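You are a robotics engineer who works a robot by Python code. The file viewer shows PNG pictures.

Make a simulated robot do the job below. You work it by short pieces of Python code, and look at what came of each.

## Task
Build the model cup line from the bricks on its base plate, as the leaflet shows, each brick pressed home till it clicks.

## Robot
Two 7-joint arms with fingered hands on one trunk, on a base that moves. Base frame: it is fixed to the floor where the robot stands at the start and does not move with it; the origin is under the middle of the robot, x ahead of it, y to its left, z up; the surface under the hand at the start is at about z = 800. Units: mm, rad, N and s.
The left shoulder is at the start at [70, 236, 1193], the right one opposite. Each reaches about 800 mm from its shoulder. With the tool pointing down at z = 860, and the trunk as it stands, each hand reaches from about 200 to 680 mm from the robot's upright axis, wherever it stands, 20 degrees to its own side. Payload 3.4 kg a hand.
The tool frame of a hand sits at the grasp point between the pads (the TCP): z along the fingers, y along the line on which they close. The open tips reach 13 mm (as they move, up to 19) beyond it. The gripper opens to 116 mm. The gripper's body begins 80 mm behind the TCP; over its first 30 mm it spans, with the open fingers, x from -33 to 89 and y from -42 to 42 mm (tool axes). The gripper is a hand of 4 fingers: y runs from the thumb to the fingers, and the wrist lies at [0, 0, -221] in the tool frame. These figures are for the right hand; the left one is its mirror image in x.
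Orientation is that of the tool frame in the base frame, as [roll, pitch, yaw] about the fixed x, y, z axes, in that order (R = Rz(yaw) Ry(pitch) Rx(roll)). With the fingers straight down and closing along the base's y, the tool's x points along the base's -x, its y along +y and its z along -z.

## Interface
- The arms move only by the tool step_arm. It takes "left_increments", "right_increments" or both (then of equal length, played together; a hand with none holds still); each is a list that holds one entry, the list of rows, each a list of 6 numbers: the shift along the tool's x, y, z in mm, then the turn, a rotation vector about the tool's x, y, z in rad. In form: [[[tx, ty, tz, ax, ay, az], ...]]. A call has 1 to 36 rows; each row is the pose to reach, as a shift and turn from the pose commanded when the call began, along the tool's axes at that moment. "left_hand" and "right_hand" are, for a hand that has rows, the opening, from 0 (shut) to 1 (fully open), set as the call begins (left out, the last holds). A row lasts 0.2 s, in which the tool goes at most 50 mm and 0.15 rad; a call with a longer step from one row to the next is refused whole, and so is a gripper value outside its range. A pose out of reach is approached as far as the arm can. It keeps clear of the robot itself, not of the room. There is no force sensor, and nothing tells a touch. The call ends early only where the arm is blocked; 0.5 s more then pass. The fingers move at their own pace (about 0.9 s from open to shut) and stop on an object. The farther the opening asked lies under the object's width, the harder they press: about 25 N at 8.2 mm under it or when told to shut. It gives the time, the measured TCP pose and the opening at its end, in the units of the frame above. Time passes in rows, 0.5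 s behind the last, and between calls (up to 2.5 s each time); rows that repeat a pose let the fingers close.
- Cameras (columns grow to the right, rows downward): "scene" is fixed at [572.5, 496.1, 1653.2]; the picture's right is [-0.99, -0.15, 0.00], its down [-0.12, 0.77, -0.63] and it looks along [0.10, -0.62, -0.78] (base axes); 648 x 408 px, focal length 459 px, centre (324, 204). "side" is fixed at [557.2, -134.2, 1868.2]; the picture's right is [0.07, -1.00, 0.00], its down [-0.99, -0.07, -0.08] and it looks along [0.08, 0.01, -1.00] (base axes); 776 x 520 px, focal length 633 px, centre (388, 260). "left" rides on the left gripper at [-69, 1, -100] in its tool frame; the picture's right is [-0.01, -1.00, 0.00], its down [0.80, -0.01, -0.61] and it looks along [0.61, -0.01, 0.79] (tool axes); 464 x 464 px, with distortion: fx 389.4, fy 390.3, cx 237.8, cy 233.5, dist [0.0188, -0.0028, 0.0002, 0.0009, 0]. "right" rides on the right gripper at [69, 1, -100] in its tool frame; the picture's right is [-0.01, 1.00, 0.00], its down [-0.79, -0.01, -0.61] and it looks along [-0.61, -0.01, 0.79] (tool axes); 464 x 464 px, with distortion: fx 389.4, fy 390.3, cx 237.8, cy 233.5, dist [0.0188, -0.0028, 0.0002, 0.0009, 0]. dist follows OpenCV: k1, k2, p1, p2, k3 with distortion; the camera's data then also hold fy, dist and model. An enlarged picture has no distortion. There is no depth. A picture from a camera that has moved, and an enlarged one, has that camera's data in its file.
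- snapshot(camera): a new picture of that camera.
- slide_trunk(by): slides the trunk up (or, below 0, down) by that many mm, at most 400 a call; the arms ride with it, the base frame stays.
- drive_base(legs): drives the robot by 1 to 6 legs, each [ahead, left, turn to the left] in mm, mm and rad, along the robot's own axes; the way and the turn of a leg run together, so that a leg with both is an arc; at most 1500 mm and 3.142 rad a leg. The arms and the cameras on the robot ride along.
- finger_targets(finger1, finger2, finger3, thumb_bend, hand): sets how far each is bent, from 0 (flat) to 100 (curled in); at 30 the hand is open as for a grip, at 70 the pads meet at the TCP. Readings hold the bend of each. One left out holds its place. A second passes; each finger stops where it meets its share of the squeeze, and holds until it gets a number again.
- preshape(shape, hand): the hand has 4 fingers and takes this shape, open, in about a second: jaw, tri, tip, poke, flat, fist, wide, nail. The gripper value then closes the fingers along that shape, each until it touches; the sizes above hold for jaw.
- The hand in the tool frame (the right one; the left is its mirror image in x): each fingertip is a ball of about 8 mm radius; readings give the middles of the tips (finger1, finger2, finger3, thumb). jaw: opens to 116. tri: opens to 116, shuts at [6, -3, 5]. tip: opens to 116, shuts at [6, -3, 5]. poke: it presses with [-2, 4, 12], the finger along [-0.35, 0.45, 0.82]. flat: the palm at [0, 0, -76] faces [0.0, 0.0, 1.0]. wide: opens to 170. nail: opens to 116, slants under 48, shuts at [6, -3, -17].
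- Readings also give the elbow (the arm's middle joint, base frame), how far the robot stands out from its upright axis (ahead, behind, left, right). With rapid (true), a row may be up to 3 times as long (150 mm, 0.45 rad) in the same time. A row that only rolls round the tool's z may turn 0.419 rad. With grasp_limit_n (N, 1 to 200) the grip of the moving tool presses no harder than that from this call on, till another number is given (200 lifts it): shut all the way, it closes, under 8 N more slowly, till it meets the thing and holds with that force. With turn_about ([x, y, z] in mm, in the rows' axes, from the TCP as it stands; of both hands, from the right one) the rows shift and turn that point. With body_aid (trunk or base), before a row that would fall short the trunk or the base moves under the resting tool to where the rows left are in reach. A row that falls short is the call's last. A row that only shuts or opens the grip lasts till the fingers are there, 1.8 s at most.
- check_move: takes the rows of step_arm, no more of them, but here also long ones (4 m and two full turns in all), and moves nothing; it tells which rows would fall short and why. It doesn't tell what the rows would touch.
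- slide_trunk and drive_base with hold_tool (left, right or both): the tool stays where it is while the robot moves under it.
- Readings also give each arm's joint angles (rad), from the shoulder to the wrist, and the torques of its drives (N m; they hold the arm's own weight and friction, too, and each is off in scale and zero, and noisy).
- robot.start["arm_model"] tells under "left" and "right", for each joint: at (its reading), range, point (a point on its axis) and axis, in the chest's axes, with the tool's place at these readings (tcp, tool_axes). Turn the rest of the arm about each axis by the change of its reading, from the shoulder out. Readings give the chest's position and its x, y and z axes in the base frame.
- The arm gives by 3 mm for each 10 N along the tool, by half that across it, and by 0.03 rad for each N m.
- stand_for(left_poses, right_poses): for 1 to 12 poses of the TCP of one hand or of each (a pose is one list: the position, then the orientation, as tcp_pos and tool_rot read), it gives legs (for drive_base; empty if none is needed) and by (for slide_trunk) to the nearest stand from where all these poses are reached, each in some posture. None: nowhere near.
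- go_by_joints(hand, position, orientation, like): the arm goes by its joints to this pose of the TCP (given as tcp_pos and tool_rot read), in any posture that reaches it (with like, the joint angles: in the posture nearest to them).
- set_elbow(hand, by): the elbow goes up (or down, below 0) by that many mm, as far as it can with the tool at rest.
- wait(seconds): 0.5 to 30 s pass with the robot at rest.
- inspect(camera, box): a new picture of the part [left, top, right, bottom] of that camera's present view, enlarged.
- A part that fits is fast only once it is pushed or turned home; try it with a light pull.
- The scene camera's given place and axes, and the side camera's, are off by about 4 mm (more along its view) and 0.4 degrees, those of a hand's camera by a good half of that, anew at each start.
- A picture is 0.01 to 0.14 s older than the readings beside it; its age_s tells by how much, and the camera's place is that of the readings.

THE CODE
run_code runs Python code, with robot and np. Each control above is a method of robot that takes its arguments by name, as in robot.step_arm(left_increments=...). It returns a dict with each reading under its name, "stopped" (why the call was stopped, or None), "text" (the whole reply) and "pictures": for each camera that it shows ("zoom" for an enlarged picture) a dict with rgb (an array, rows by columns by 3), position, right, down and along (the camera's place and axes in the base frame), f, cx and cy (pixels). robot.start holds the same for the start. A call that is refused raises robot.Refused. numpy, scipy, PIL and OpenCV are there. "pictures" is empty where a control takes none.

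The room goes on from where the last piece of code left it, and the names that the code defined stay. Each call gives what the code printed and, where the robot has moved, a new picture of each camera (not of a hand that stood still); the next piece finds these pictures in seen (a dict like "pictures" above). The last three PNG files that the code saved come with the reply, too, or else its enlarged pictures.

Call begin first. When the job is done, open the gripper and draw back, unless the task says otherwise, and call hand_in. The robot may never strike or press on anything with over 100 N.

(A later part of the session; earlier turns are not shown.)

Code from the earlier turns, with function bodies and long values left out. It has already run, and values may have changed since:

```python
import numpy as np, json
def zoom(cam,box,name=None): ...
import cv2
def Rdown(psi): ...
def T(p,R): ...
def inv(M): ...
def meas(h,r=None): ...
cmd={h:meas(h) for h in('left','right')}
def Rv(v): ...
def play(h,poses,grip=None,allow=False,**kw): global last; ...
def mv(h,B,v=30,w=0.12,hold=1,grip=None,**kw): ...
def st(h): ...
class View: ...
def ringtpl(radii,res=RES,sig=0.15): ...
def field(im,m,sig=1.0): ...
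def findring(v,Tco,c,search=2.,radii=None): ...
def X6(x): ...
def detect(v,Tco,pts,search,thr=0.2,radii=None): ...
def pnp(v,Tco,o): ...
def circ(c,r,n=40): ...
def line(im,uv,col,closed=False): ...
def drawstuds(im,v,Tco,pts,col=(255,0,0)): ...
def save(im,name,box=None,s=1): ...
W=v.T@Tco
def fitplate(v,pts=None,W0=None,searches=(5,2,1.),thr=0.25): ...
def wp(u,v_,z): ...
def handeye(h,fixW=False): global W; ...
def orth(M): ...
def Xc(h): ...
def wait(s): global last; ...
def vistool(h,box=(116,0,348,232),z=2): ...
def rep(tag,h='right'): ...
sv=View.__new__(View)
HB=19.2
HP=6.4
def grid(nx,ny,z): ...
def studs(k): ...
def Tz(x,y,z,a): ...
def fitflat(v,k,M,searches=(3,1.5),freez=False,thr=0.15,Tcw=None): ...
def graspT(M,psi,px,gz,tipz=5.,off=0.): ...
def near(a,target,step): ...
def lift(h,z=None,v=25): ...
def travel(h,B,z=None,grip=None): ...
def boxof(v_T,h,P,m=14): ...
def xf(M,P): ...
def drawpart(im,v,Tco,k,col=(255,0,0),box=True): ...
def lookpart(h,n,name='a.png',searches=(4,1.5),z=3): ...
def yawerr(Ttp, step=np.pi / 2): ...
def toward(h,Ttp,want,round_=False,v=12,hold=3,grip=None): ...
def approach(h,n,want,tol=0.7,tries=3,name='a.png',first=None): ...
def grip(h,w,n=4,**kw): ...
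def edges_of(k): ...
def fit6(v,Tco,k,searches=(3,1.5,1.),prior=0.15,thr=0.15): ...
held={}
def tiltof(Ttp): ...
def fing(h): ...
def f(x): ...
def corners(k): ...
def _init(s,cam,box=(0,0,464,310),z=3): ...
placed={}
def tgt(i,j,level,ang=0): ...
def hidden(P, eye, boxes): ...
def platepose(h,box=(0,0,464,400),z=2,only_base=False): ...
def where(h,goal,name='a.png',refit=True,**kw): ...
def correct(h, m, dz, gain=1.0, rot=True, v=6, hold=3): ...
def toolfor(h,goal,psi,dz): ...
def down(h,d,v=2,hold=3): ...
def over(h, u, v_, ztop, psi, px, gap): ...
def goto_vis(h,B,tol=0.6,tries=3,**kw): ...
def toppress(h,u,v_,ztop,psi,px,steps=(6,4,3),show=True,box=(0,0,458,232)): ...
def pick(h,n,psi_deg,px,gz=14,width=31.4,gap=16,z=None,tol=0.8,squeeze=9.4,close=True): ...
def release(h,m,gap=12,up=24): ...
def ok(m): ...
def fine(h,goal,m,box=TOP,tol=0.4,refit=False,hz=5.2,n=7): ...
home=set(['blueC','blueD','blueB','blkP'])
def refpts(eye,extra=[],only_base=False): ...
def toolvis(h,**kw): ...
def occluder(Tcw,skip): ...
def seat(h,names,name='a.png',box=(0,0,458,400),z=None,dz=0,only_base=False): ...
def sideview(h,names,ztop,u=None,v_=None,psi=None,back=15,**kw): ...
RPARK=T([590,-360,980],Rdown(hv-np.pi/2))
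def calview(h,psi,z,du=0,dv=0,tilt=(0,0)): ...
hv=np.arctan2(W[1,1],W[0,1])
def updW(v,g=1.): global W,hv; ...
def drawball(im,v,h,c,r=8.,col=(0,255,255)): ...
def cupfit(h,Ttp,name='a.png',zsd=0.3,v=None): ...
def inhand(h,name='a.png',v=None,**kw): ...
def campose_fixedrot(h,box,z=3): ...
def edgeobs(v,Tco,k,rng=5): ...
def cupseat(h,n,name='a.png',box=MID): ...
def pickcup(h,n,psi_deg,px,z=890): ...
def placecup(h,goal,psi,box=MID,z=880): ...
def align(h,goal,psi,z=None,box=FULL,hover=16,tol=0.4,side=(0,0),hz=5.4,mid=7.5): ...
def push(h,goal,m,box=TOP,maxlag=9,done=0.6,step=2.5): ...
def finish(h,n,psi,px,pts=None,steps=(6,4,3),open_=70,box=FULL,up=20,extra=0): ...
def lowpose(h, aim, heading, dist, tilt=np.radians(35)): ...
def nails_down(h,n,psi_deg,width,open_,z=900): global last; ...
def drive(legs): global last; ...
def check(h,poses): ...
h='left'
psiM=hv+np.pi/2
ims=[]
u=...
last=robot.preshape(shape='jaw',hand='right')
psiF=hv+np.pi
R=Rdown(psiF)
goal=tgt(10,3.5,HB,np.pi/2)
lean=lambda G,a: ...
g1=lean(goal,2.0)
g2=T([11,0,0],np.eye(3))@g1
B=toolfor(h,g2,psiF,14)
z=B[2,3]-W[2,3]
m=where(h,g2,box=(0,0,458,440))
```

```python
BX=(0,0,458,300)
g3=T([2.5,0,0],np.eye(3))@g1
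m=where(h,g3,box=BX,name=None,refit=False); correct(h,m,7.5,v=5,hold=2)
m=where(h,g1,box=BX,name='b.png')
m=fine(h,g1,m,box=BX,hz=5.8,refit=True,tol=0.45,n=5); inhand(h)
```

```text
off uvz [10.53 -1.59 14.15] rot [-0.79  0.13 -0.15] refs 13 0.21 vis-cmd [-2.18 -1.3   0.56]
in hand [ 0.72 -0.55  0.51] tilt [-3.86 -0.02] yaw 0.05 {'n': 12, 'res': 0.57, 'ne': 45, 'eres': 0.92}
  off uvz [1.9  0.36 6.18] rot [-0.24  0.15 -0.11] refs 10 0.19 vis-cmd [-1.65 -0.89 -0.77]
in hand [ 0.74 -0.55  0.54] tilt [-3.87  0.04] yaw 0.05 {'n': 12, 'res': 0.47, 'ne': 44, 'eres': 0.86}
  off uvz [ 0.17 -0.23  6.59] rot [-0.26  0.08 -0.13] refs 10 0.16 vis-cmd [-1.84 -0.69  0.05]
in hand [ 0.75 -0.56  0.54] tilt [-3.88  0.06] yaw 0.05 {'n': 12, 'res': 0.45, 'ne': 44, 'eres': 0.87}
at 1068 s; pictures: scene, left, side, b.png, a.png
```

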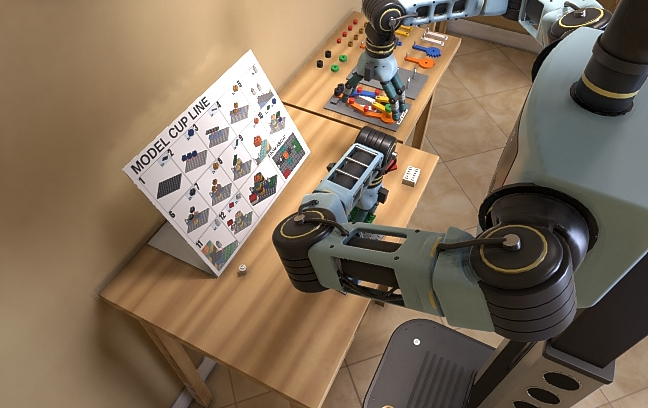

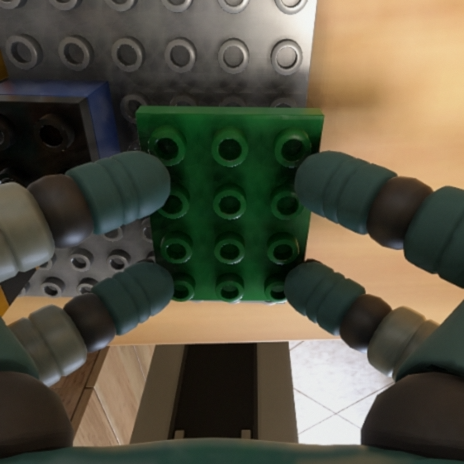

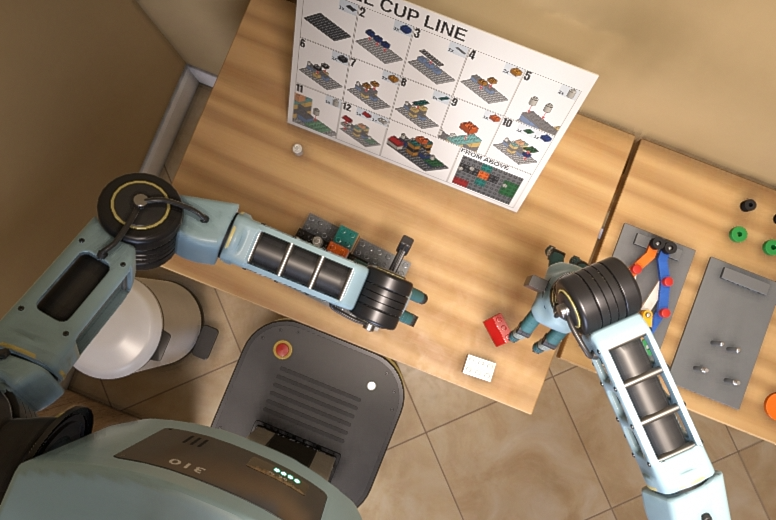

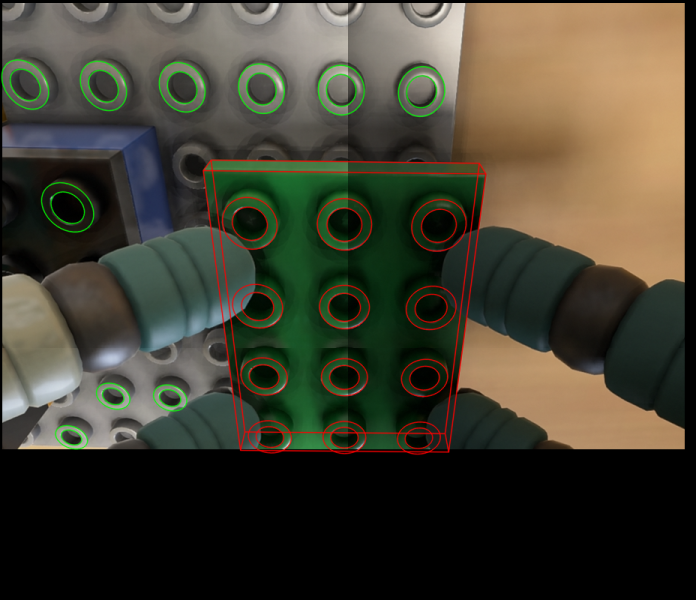

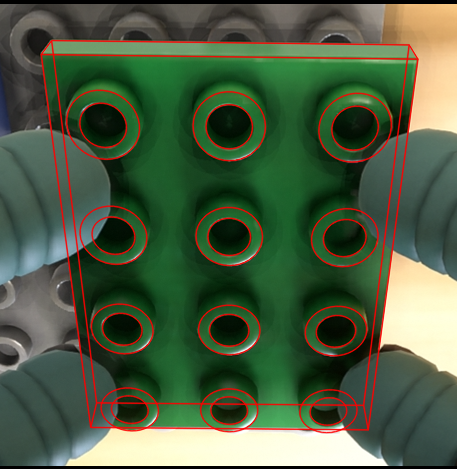

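```python
l0=m['lag'][2]
down(h,2.2); m=where(h,goal,box=BX,name=None)
for k in range(4):
    down(h,1.2); m=where(h,goal,box=BX,name=None)
    if m['lag'][2]-l0>2 or np.abs(m['e'][:2]).max()>0.9: break
fing(h); inhand(h)
```

```text
in hand [ 0.71 -0.56  0.52] tilt [-3.9   0.06] yaw 0.05 {'n': 12, 'res': 0.54, 'ne': 46, 'eres': 0.84}
  off uvz [ 0.32 -0.34  3.93] rot [-0.07  1.73 -0.09] refs 10 0.27 vis-cmd [-2.02 -0.76 -0.44]
in hand [ 0.64 -0.51  0.03] tilt [-2.78 -0.09] yaw 0.01 {'n': 12, 'res': 0.55, 'ne': 47, 'eres': 0.86}
  off uvz [-0.02 -0.21  3.17] rot [ 1.04  1.86 -0.14] refs 10 0.21 vis-cmd [-1.82 -0.52 -0.5 ]
in hand [ 0.56 -0.41 -0.23] tilt [-2.41 -0.14] yaw 0.03 {'n': 12, 'res': 0.51, 'ne': 46, 'eres': 0.82}
  off uvz [ 0.03 -0.23  2.79] rot [ 1.42  1.98 -0.15] refs 9 0.20 vis-cmd [-1.94 -0.61  0.06]
in hand [ 0.63 -0.39 -0.36] tilt [-2.49 -0.44] yaw 0.0 {'n': 12, 'res': 0.32, 'ne': 47, 'eres': 0.95}
  off uvz [ 0.01 -0.2   2.69] rot [ 1.31  2.24 -0.13] refs 9 0.28 vis-cmd [-1.85 -0.64  1.04]
in hand [ 0.6  -0.6  -0.59] tilt [-2.37 -0.95] yaw -0.0 {'n': 12, 'res': 0.31, 'ne': 48, 'eres': 0.97}
  off uvz [-0.04 -0.25  2.41] rot [ 1.49  2.72 -0.14] refs 10 0.24 vis-cmd [-1.8  -0.38  1.73]
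tips [[-18.9, 22.0, -16.2], [18.1, 25.0, -15.7], [18.8, -25.1, -16.0], [-19.2, -25.0, -15.9]] w 37.9 [64.0, 62.0, 61.0, 48.0]
in hand [ 0.58 -0.6  -0.59] tilt [-2.38 -0.96] yaw -0.0 {'n': 12, 'res': 0.51, 'ne': 48, 'eres': 0.92}
at 1078 s; pictures: scene, left, side, a.png
```

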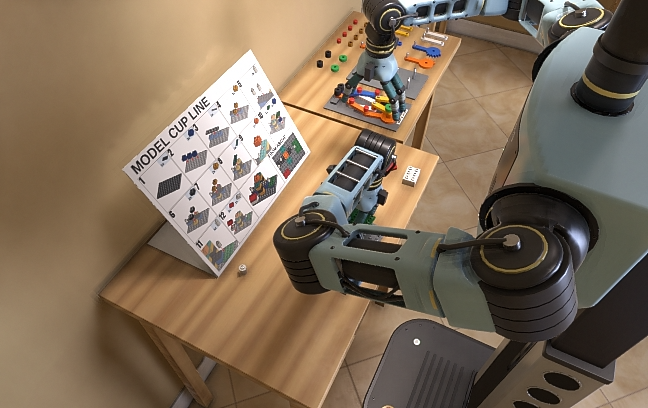

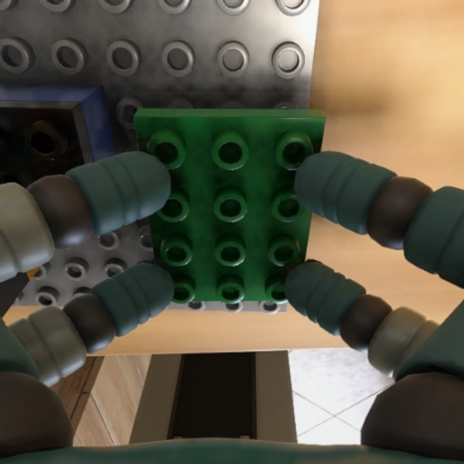

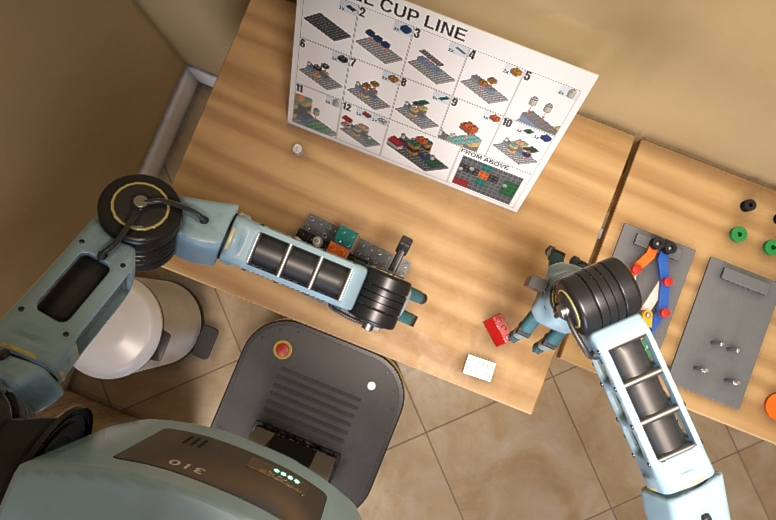

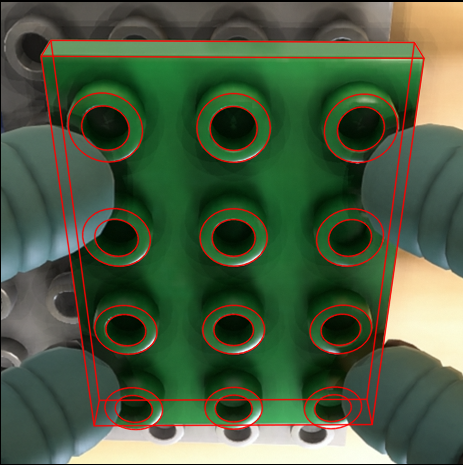

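```python
c=m['Q'][:3,3]; R=Rv(np.radians([-1.5,-1.2,0])); mv(h,W@T(c-R@c,R)@inv(W)@cmd[h],hold=3); m=where(h,goal,box=BX,name=None)
for k in range(5):
    down(h,1.4); m=where(h,goal,box=BX,name=None)
    if m['lag'][2]-l0>6.5 or np.abs(m['e'][:2]).max()>0.9 or m['e'][2]<0.6 or np.abs(np.degrees(m['er'])).max()>6: break
fing(h); inhand(h)
```

```text
in hand [ 0.58 -0.47 -0.56] tilt [-2.24 -1.04] yaw -0.03 {'n': 12, 'res': 0.5, 'ne': 47, 'eres': 0.85}
  off uvz [-0.   -0.21  2.31] rot [ 0.34  2.05 -0.09] refs 10 0.27 vis-cmd [-1.8  -0.52  1.72]
in hand [ 0.48 -0.43 -0.87] tilt [-2.02 -1.39] yaw 0.02 {'n': 12, 'res': 0.34, 'ne': 47, 'eres': 0.9}
  off uvz [-0.01 -0.25  2.12] rot [ 0.59  2.36 -0.14] refs 10 0.27 vis-cmd [-1.92 -0.5   2.62]
in hand [ 0.48 -0.53 -0.96] tilt [-1.96 -1.67] yaw 0.02 {'n': 12, 'res': 0.36, 'ne': 47, 'eres': 0.81}
  off uvz [-0.03 -0.23  1.92] rot [ 0.62  2.66 -0.14] refs 9 0.26 vis-cmd [-1.85 -0.39  3.73]
in hand [ 0.51 -0.46 -1.04] tilt [-2.03 -1.74] yaw -0.0 {'n': 12, 'res': 0.56, 'ne': 47, 'eres': 0.86}
  off uvz [-0.09 -0.21  0.04] rot [ 0.5   2.72 -0.12] refs 9 0.24 vis-cmd [-1.8  -0.43  3.16]
tips [[-18.9, 22.0, -16.2], [18.7, 25.5, -16.6], [18.8, -25.1, -16.0], [-19.2, -25.0, -15.9]] w 37.4 [64.0, 62.0, 61.0, 48.0]
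in hand [ 0.5  -0.46 -1.04] tilt [-2.03 -1.73] yaw 0.01 {'n': 12, 'res': 0.58, 'ne': 46, 'eres': 0.81}
at 1082 s; pictures: scene, side, a.png
```

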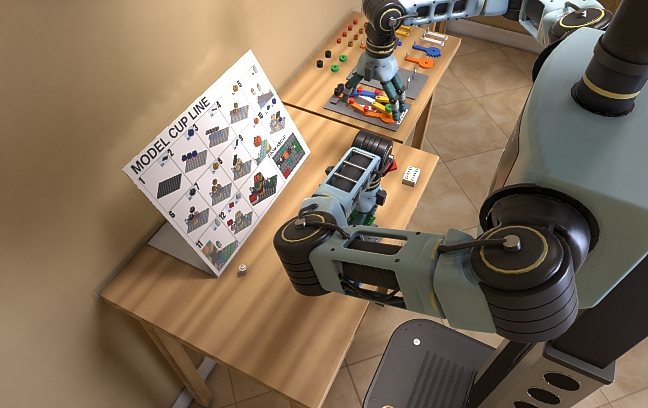

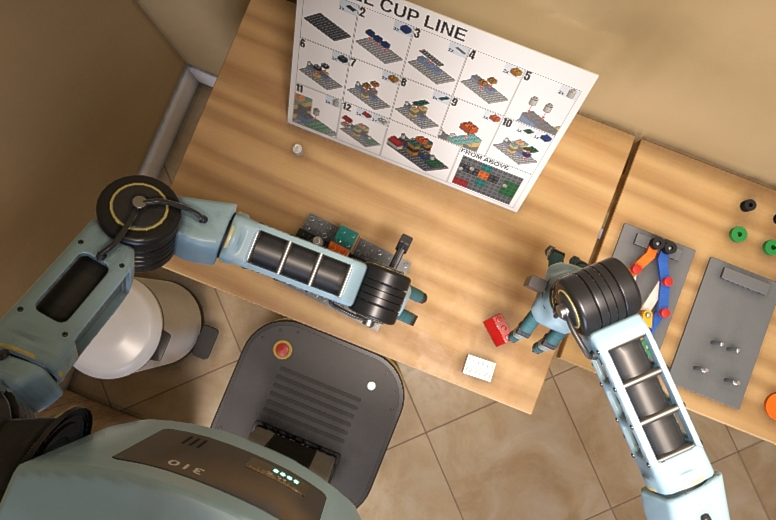

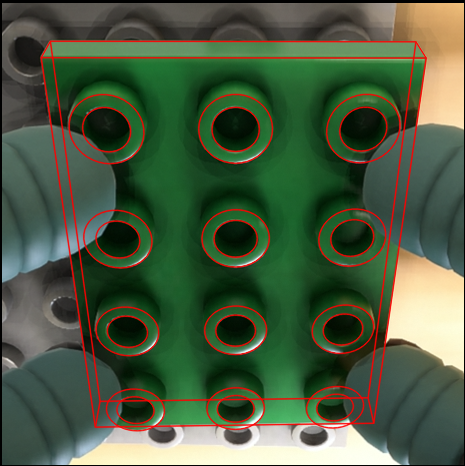

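```python
down(h,-3.3,v=1.7,hold=1)
B=cmd[h].copy(); B1=B.copy(); B1[2,3]+=1; B2=B.copy(); B2[2,3]+=2
play(h,[B,B1,B2,B2,B2],grip=47/116); fing(h)
placed['green']=m['G']; held[h]=None
B=cmd[h].copy(); B[:3,3]+=W[:3,0]*1+[0,0,8]; mv(h,B,v=3,hold=0)
B=cmd[h].copy(); B[:3,3]+=W[:3,0]*22+[0,0,14]; mv(h,B,v=8,hold=0)
mv(h,T(wp(190,56,70),Rdown(hv+np.pi)),v=12,hold=1)
mv(h,T(wp(185,56,70),Rdown(psiM)),hold=1)
last=robot.preshape(shape='jaw',hand=h); grip(h,75,2,grasp_limit_n=200)
mv(h,over(h,152,56,HB+HP,psiM,19,14),v=12,hold=4)
out=seat(h,['green'],box=(0,40,458,440),dz=0.2)
```

```text
tips [[-18.8, 29.0, -14.3], [19.3, 28.2, -15.1], [19.0, -28.0, -14.6], [-19.4, -28.1, -13.9]] w 46.8 [58.0, 58.0, 58.0, 48.0]
  seat green off [-0.27  0.01 -0.05] rot [ 0.71  2.52 -0.08] corners [ 1.38  0.6  -1.49 -0.7 ] studs [ 0.65 -0.16 -0.95  0.49 -0.29 -1.1   0.36 -0.38 -1.19  0.2  -0.53 -1.28] {'n': 12, 'res': 0.19, 'ne': 71, 'eres': 0.38} refs 45
at 1095 s; pictures: scene, left, side, a.png
```

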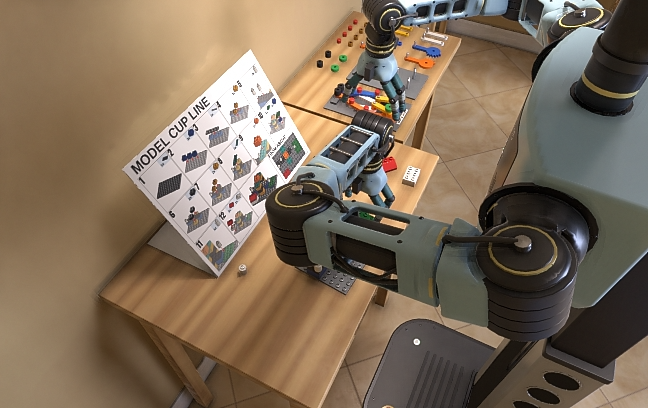

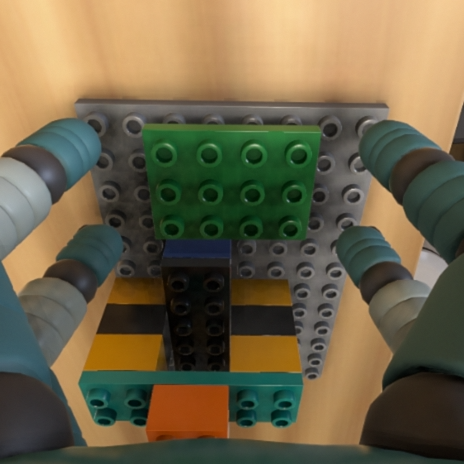

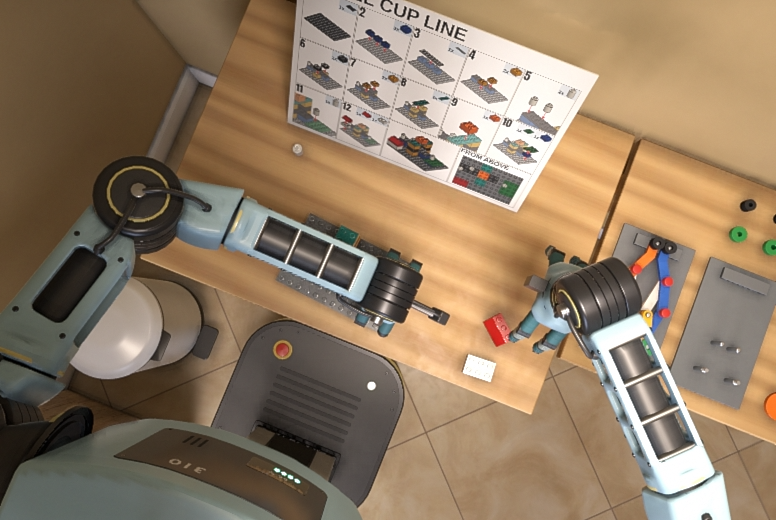

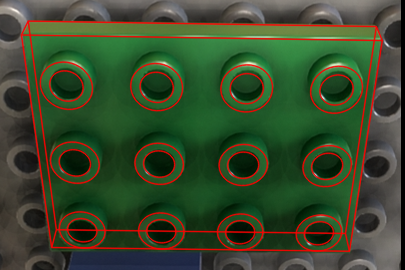

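```python
BX=(0,40,458,440)
out=finish(h,'green',psiM,19,pts=[(151,56.5)],steps=(7,4,3),box=BX,open_=75)
```

```text
plate moved by [ 0.1 -1.7] -0.02
  press: tcp [-1.88  0.73 -1.26] lag 5.92 tips [[18.0, 4.4, 4.3], [19.1, -4.5, 2.6]]
  press: tcp [-2.35  0.81 -1.69] lag 9.49 tips [[18.0, 4.4, 4.3], [19.1, -4.5, 2.6]]
  press: tcp [-2.48  0.81 -2.05] lag 12.13 tips [[18.0, 4.4, 4.3], [19.2, -3.9, 2.3]]
  seat green off [-0.31  0.08 -0.55] rot [-0.06  0.26  0.06] corners [-0.48 -0.41 -0.63 -0.7 ] studs [-0.11 -0.15 -0.16 -0.13 -0.15 -0.16 -0.12 -0.16 -0.22 -0.18 -0.21 -0.32] {'n': 12, 'res': 0.21, 'ne': 69, 'eres': 0.59} refs 34
at 1109 s; pictures: scene, left, side, a.png
```

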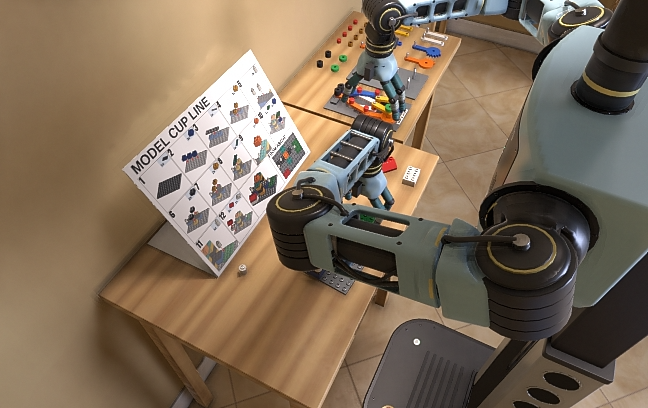

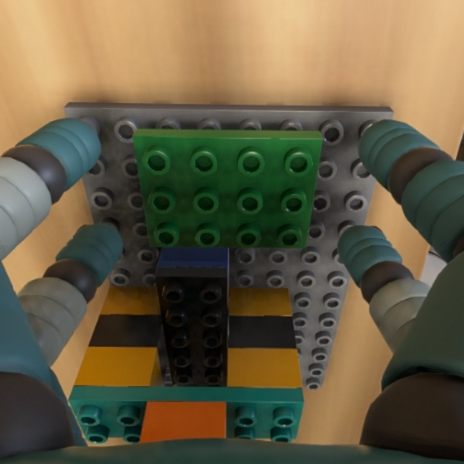

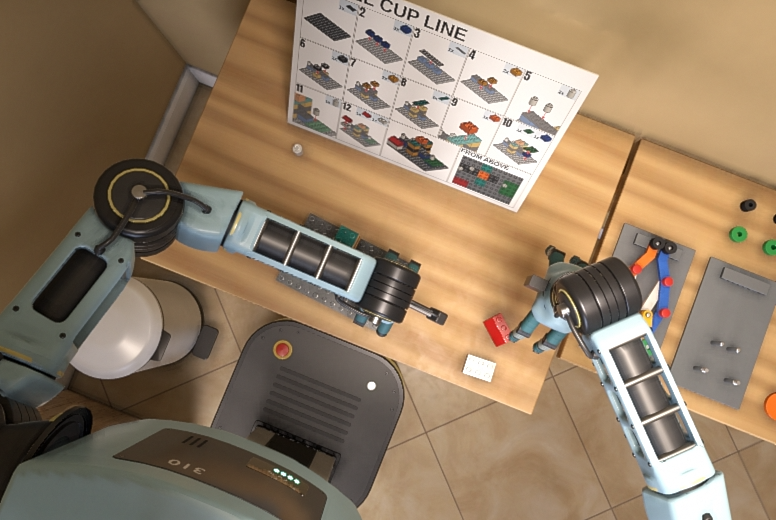

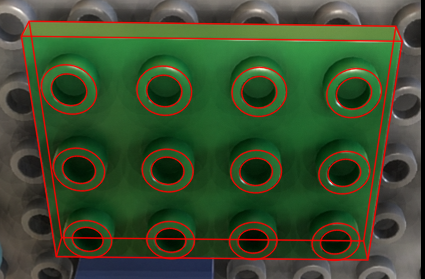

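```python
home.add('green')
lift(h,945); mv(h,T([680,20,945],Rdown(hv+np.pi)),hold=0); mv(h,T([730,80,930],Rdown(np.radians(250))),hold=0); mv(h,T([745,65,910],Rdown(np.radians(312))),hold=0); st(h)
pickcup(h,'cupA',312,19,z=880); st(h)
```

```text
left pos [744.6  64.3 911.2] psi -47.9 z [ 0.003  0.003 -1.   ] cmd-meas [ 0.4  0.7 -1.2] [-0.18  0.2  -0.1 ] q [1.136, 0.803, -1.421, 1.852, -1.911, 1.496, 2.091] w 75.4
cupA in tool [18.19 -2.9  48.03] world [820.   29.3 799.4] yaw 0.0 n 1 res 0.0 dz nan
cupA in tool [20.18  1.2  26.08] world [819.3  28.3 799.4] yaw 0.0 n 1 res 0.0 dz nan
cupA in tool [18.84 -0.31 19.27] world [820.2  28.7 799.4] yaw 0.0 n 1 res 0.0 dz nan
in hand [18.3  -0.34 18.83] tilt [ 0.58 -0.33] {'ne': 70, 'eres': 0.58}
tips [[-19.0, 12.0, 4.0], [19.7, 13.8, 4.6], [18.5, -14.0, 4.7], [-19.1, -11.8, 5.2]] w 8.6 [68.0, 66.0, 66.0, 67.0]
in hand [18.19  0.13 18.86] tilt [ 0.4  -0.89] {'ne': 63, 'eres': 0.43}
in hand [18.24 -0.19 18.85] tilt [ 0.35 -1.02] {'ne': 70, 'eres': 0.6}
left pos [807.3  41.6 840.8] psi -48.01 z [ 0.003  0.003 -1.   ] cmd-meas [ 0.45  1.46 -2.06] [-0.18  0.2   0.01] q [1.079, 0.585, -1.447, 1.396, -1.958, 1.353, 1.88] w 8.1
at 1130 s; pictures: scene, left, side, a.png
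```

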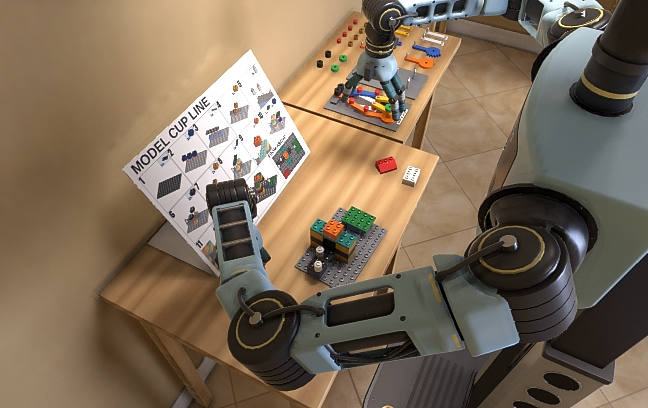

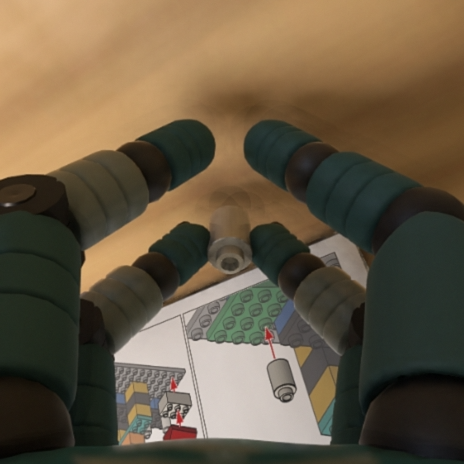

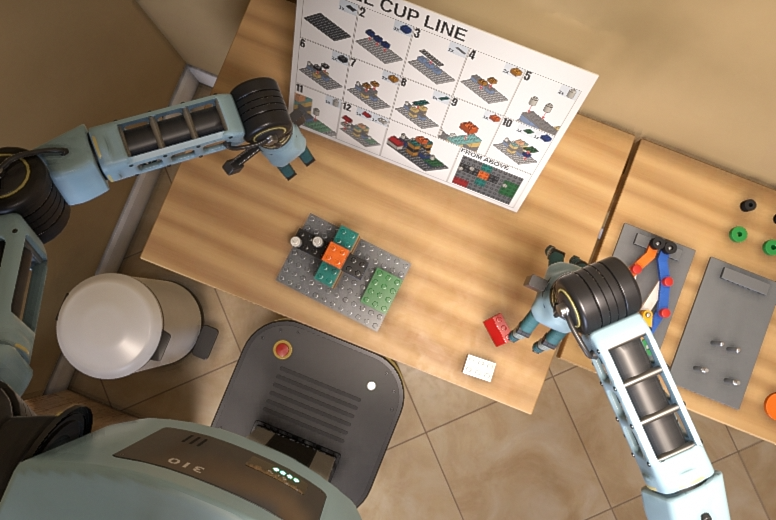

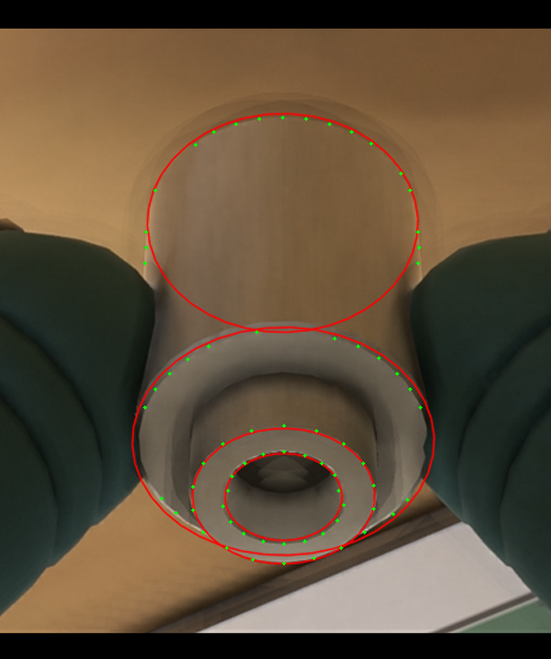

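```python
B=cmd[h].copy(); B[:3,3]=[750,65,880]; mv(h,B,v=20,hold=0)
mv(h,T([725,60,935],Rdown(np.radians(235))),hold=0); mv(h,T([680,10,940],Rdown(hv+np.pi)),hold=0)
goal=tgt(9,4,HB+HP); psiM=hv+np.pi/2; BX=(0,40,458,440)
m=placecup(h,goal,psiM,box=BX,z=940); inhand(h)
```

```text
in hand [18.42 -0.15 18.71] tilt [ 0.62 -0.25] {'ne': 75, 'eres': 0.47}
  off uvz [ 1.98 -1.78 15.17] rot [-0.77 -0.22  0.  ] refs 31 0.33 vis-cmd [-2.49 -1.31 -0.98]
  off uvz [-0.04  0.51  9.06] rot [ 0.14 -0.16 -0.  ] refs 25 0.40 vis-cmd [-2.02 -1.41  0.1 ]
  off uvz [-0.28  1.1   5.27] rot [-0.19  0.31 -0.  ] refs 24 0.42 vis-cmd [-1.02 -1.64 -0.33]
  off uvz [-0.17  0.21  5.72] rot [ 0.01 -0.07 -0.  ] refs 25 0.38 vis-cmd [-1.1  -1.5  -0.18]
in hand [18.38 -0.13 18.61] tilt [ 0.61 -0.19] {'ne': 74, 'eres': 0.52}
  off uvz [-0.17 -0.03  3.38] rot [-0.05 -0.05  0.  ] refs 26 0.41 vis-cmd [-1.3  -1.37  0.5 ]
in hand [18.66 -0.02 18.46] tilt [-0.31 -0.48] {'ne': 74, 'eres': 0.51}
  off uvz [-0.19 -0.05  2.76] rot [ 0.27  0.95 -0.  ] refs 28 0.39 vis-cmd [-1.54 -1.57  1.2 ]
in hand [18.62 -0.16 18.38] tilt [-0.16  0.01] {'ne': 70, 'eres': 0.49}
  off uvz [-0.21 -0.02  1.44] rot [-0.28  0.84 -0.  ] refs 28 0.41 vis-cmd [-1.34 -1.61  1.28]
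in hand [18.62 -0.25 18.3 ] tilt [-0.26  0.05] {'ne': 72, 'eres': 0.36}
  off uvz [-0.23  0.01  0.12] rot [-0.39  0.92 -0.  ] refs 26 0.38 vis-cmd [-1.2  -1.64  1.38]
in hand [18.66 -0.27 18.32] tilt [-0.4   0.03] {'ne': 71, 'eres': 0.4}
  off uvz [-0.25  0.02 -0.02] rot [-0.33  1.04 -0.  ] refs 26 0.41 vis-cmd [-1.18 -1.66  2.77]
in hand [18.68 -0.31 18.31] tilt [-0.55  0.15] {'ne': 71, 'eres': 0.38}
  off uvz [-0.22  0.01 -0.03] rot [-0.37  1.13 -0.01] refs 26 0.42 vis-cmd [-1.19 -1.69  4.26]
in hand [18.67 -0.31 18.3 ] tilt [-0.56  0.15] {'ne': 71, 'eres': 0.38}
at 1151 s; pictures: scene, left, side, b.png, a.png
```

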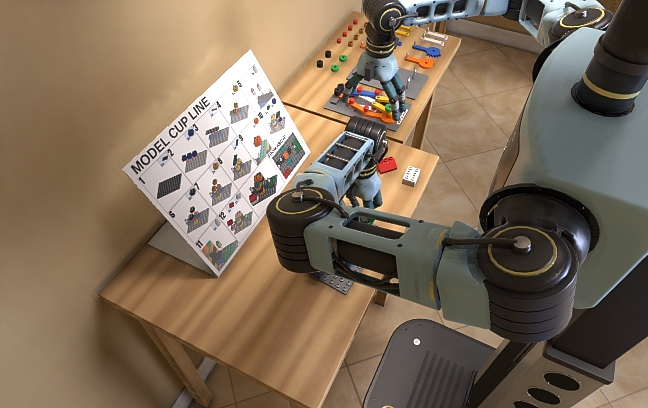

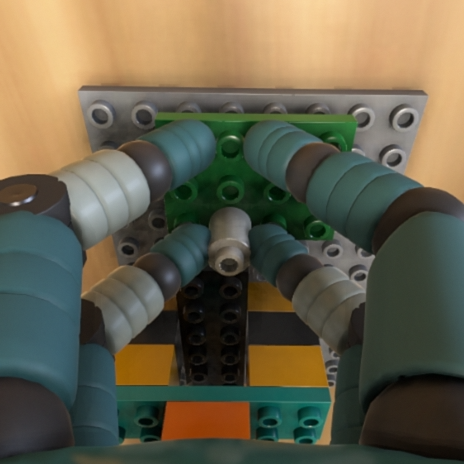

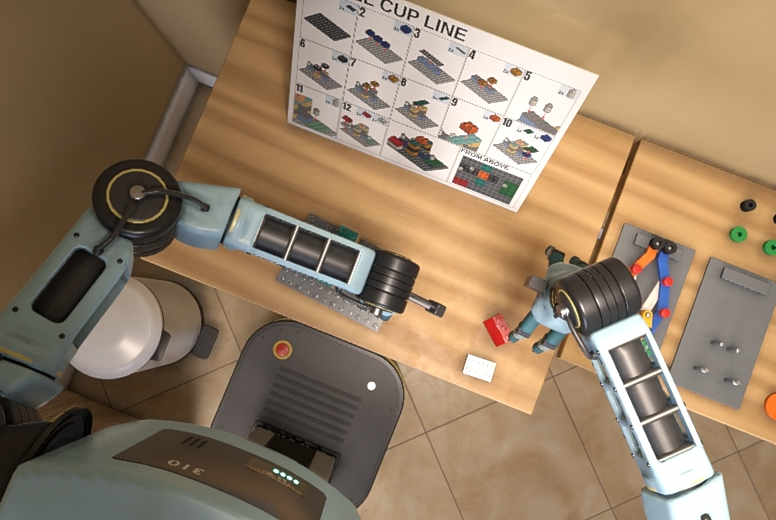

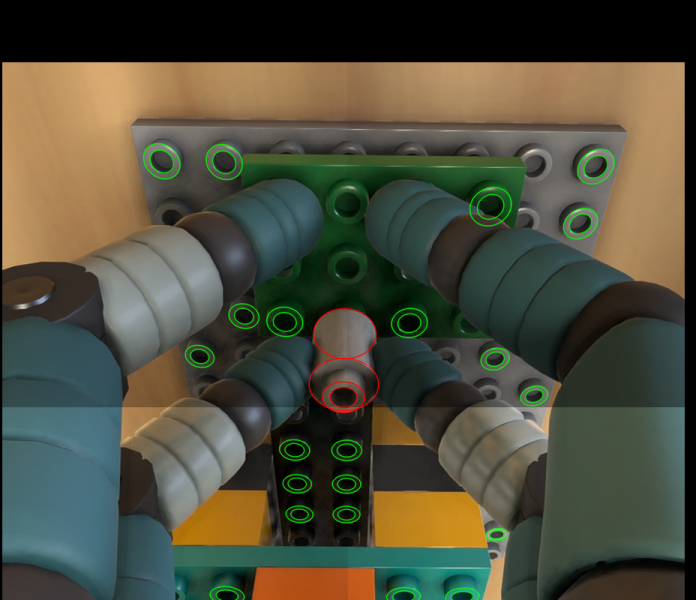

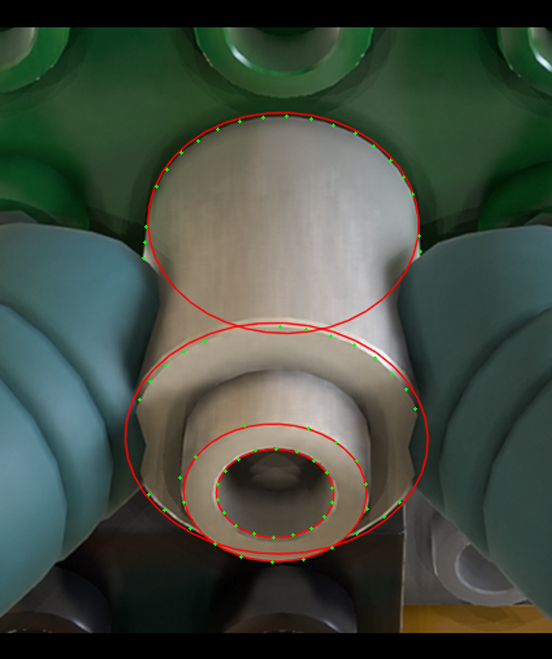

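```python
release(h,m,gap=14,up=22); grip(h,0,5)
Tt,v=toolvis(h,box=BX); updW(v)
B=toppress(h,144,64,HB+HP+HB,psiM,19,steps=(5,3),box=BX); down(h,-14,v=4,hold=1); grip(h,70,4)
cupseat(h,'cupA',box=BX); out=seat(h,['green'],name=None,box=BX)
```

```text
press: tcp [-0.72 -0.68 -1.8 ] lag 2.48 tips [[19.1, 5.5, 3.1], [19.3, -4.0, 2.5]]
  press: tcp [-0.77 -0.77 -2.01] lag 5.26 tips [[19.1, 5.5, 3.1], [19.3, -4.0, 2.5]]
  cup cupA bottom off [-0.07  0.01 -0.  ] tilt [0.27 0.3 ] stud height -0.05 miss px 1.8 {'ne': 71, 'eres': 0.46} refs 55
  seat green off [-0.18 -0.01 -0.33] rot [-0.18  0.28 -0.06] corners [-0.32 -0.12 -0.35 -0.55] studs [-0.09 -0.24 -0.28 -0.11 -0.14  0.   -0.04 -0.11  0.06  0.01 -0.04] {'n': 11, 'res': 0.31, 'ne': 65, 'eres': 0.48} refs 53
at 1166 s; pictures: scene, left, side, a.png
```

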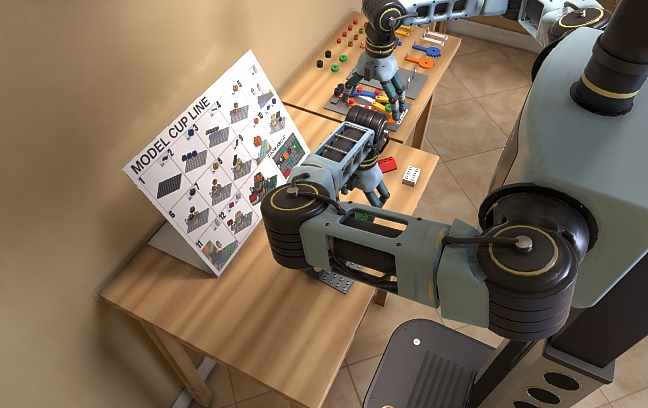

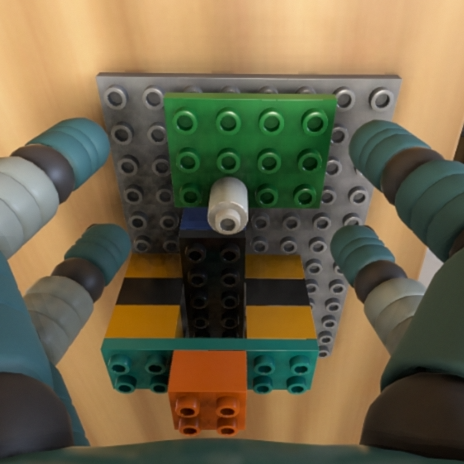

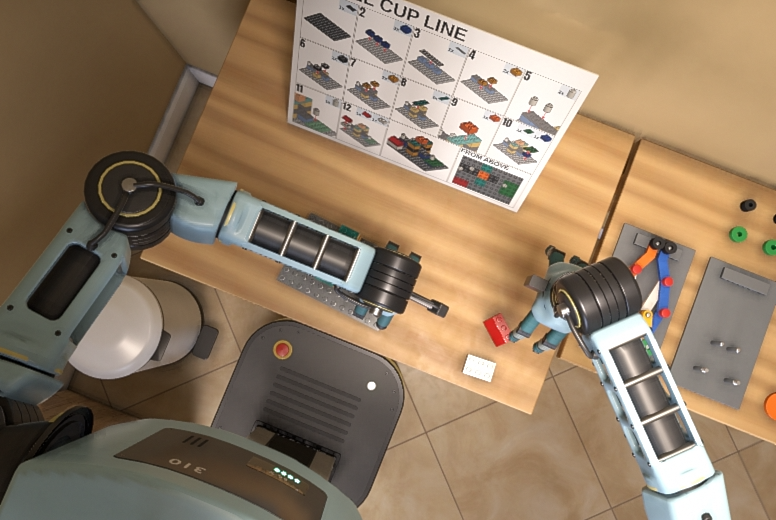

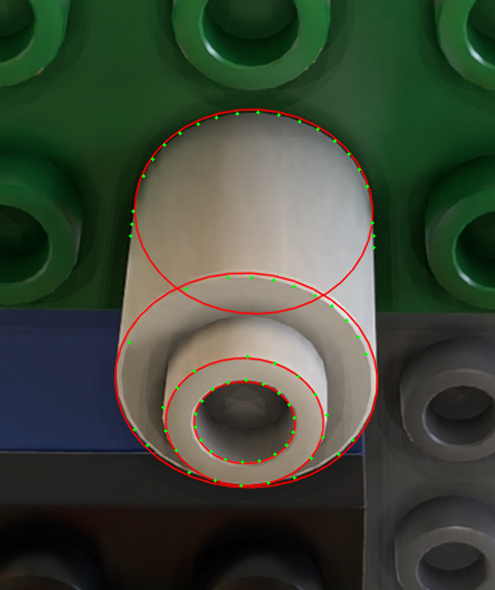

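```python
home.add('cupA')
lift(h,950); mv(h,T([680,20,955],Rdown(hv+np.pi)),hold=0); mv(h,T([700,300,1000],Rdown(hv+np.pi)))
h='right'
pick(h,'white',-14,19,gz=15,width=47.4,gap=14,z=900); st(h)
grip(h,0,6); fing(h); inhand(h)
```

```text
white in tool [19.65 -0.24 44.27] world [ 474.8 -299.4  800.8] yaw -104.33 n 6 res 0.43 dz 1.37
white in tool [17.7   0.38 27.36] world [ 474.3 -299.5  800.4] yaw -104.31 n 6 res 0.32 dz 0.97
white in tool [19.02  0.4  19.31] world [ 474.3 -299.5  800.6] yaw -104.31 n 6 res 0.59 dz 1.18
tips [[19.3, 30.6, 5.1], [-19.2, 17.6, 2.5], [-19.5, -17.6, 3.0], [19.5, -28.9, 5.3]] w 37.2 [55.0, 64.0, 64.0, 56.0]
in hand [18.99  0.9  19.82] tilt [0.05 0.61] yaw -0.0 {'n': 6, 'res': 0.49, 'ne': 54, 'eres': 0.17}
right pos [ 457.  -293.1  845.1] psi -14.44 z [ 0.004 -0.003 -1.   ] cmd-meas [-1.22 -1.2   1.71] [ 0.16  0.25 -0.02] q [0.81, 1.358, -1.534, 2.337, -2.215, 1.196, -0.534] w 37.2
tips [[19.3, 30.6, 5.1], [-19.3, 4.8, -0.5], [-18.9, -5.2, -2.0], [18.8, -26.6, 3.9]] w 32.7 [55.0, 73.0, 73.0, 56.0]
in hand [19.01  1.69 19.41] tilt [0.12 1.05] yaw -0.03 {'n': 6, 'res': 0.32, 'ne': 55, 'eres': 0.15}
at 1187 s; pictures: scene, right, left, side, a.png
```

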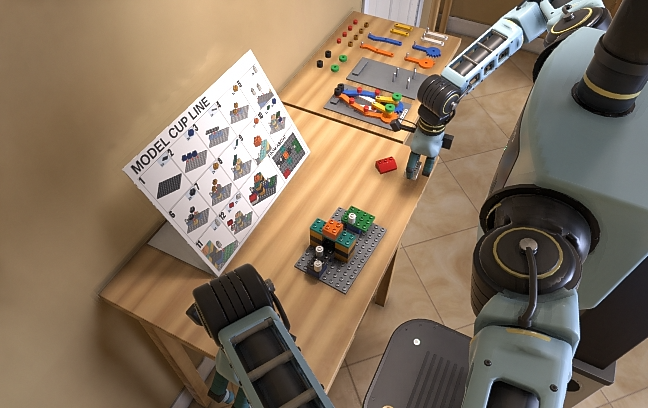

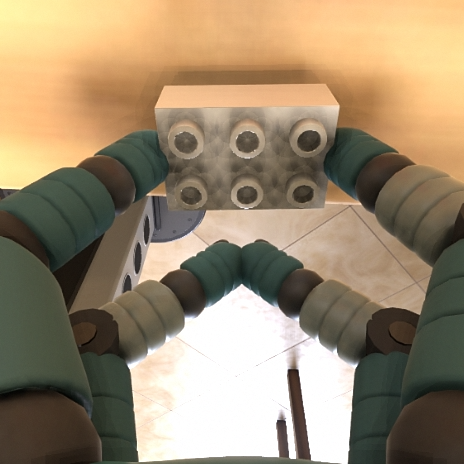

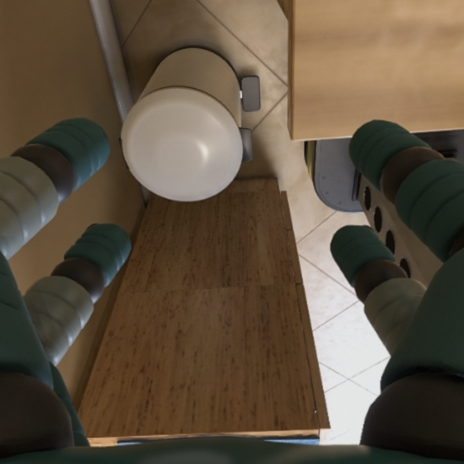

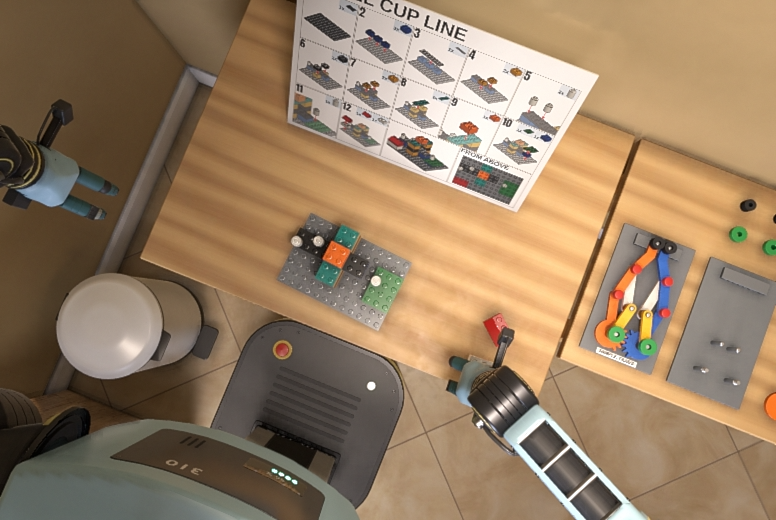

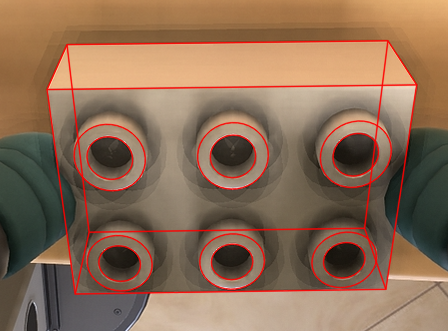

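```python
goal=tgt(1,0.5,0); BX=(0,0,458,300)
lift(h,900); mv(h,T([560,-230,935],Rdown(hv)),hold=0)
g2=T([0,-8,0],np.eye(3))@goal
travel(h,toolfor(h,g2,hv,40),z=935); st(h)
m=where(h,g2,box=BX,name='b.png'); updW(m['v'])
m=where(h,T([0,-2,0],np.eye(3))@goal,box=BX,name=None,refit=False); correct(h,m,9); m=where(h,goal,box=BX)
```

```text
right pos [576.1  33.5 864. ] psi -22.52 z [-0.003 -0.018 -1.   ] cmd-meas [ 0.48 -0.22  1.18] [ 0.    0.12 -0.21] q [0.997, 0.031, -1.63, 1.695, -2.152, 1.588, 0.187] w 32.7
in hand [19.15  1.72 19.54] tilt [0.11 0.89] yaw -0.07 {'n': 6, 'res': 0.18, 'ne': 54, 'eres': 0.22}
  off uvz [-0.9  -2.03 37.24] rot [-0.14 -0.17  0.21] refs 7 0.14 vis-cmd [-1.62  1.64 -2.58]
  plate moved by [ 1.7 -1.2] 0.01
  off uvz [-0.9  -8.02 37.24] rot [-0.17 -0.17  0.21] refs 7 0.14 vis-cmd [ 0.11  0.38 -2.57]
in hand [19.14  1.66 19.5 ] tilt [0.27 0.96] yaw -0.01 {'n': 6, 'res': 0.4, 'ne': 53, 'eres': 0.17}
  off uvz [ 0.02 -2.18  9.97] rot [ 0.16  0.1  -0.38] refs 6 0.17 vis-cmd [-0.11  0.5  -1.75]
at 1196 s; pictures: scene, right, side, b.png, a.png
```

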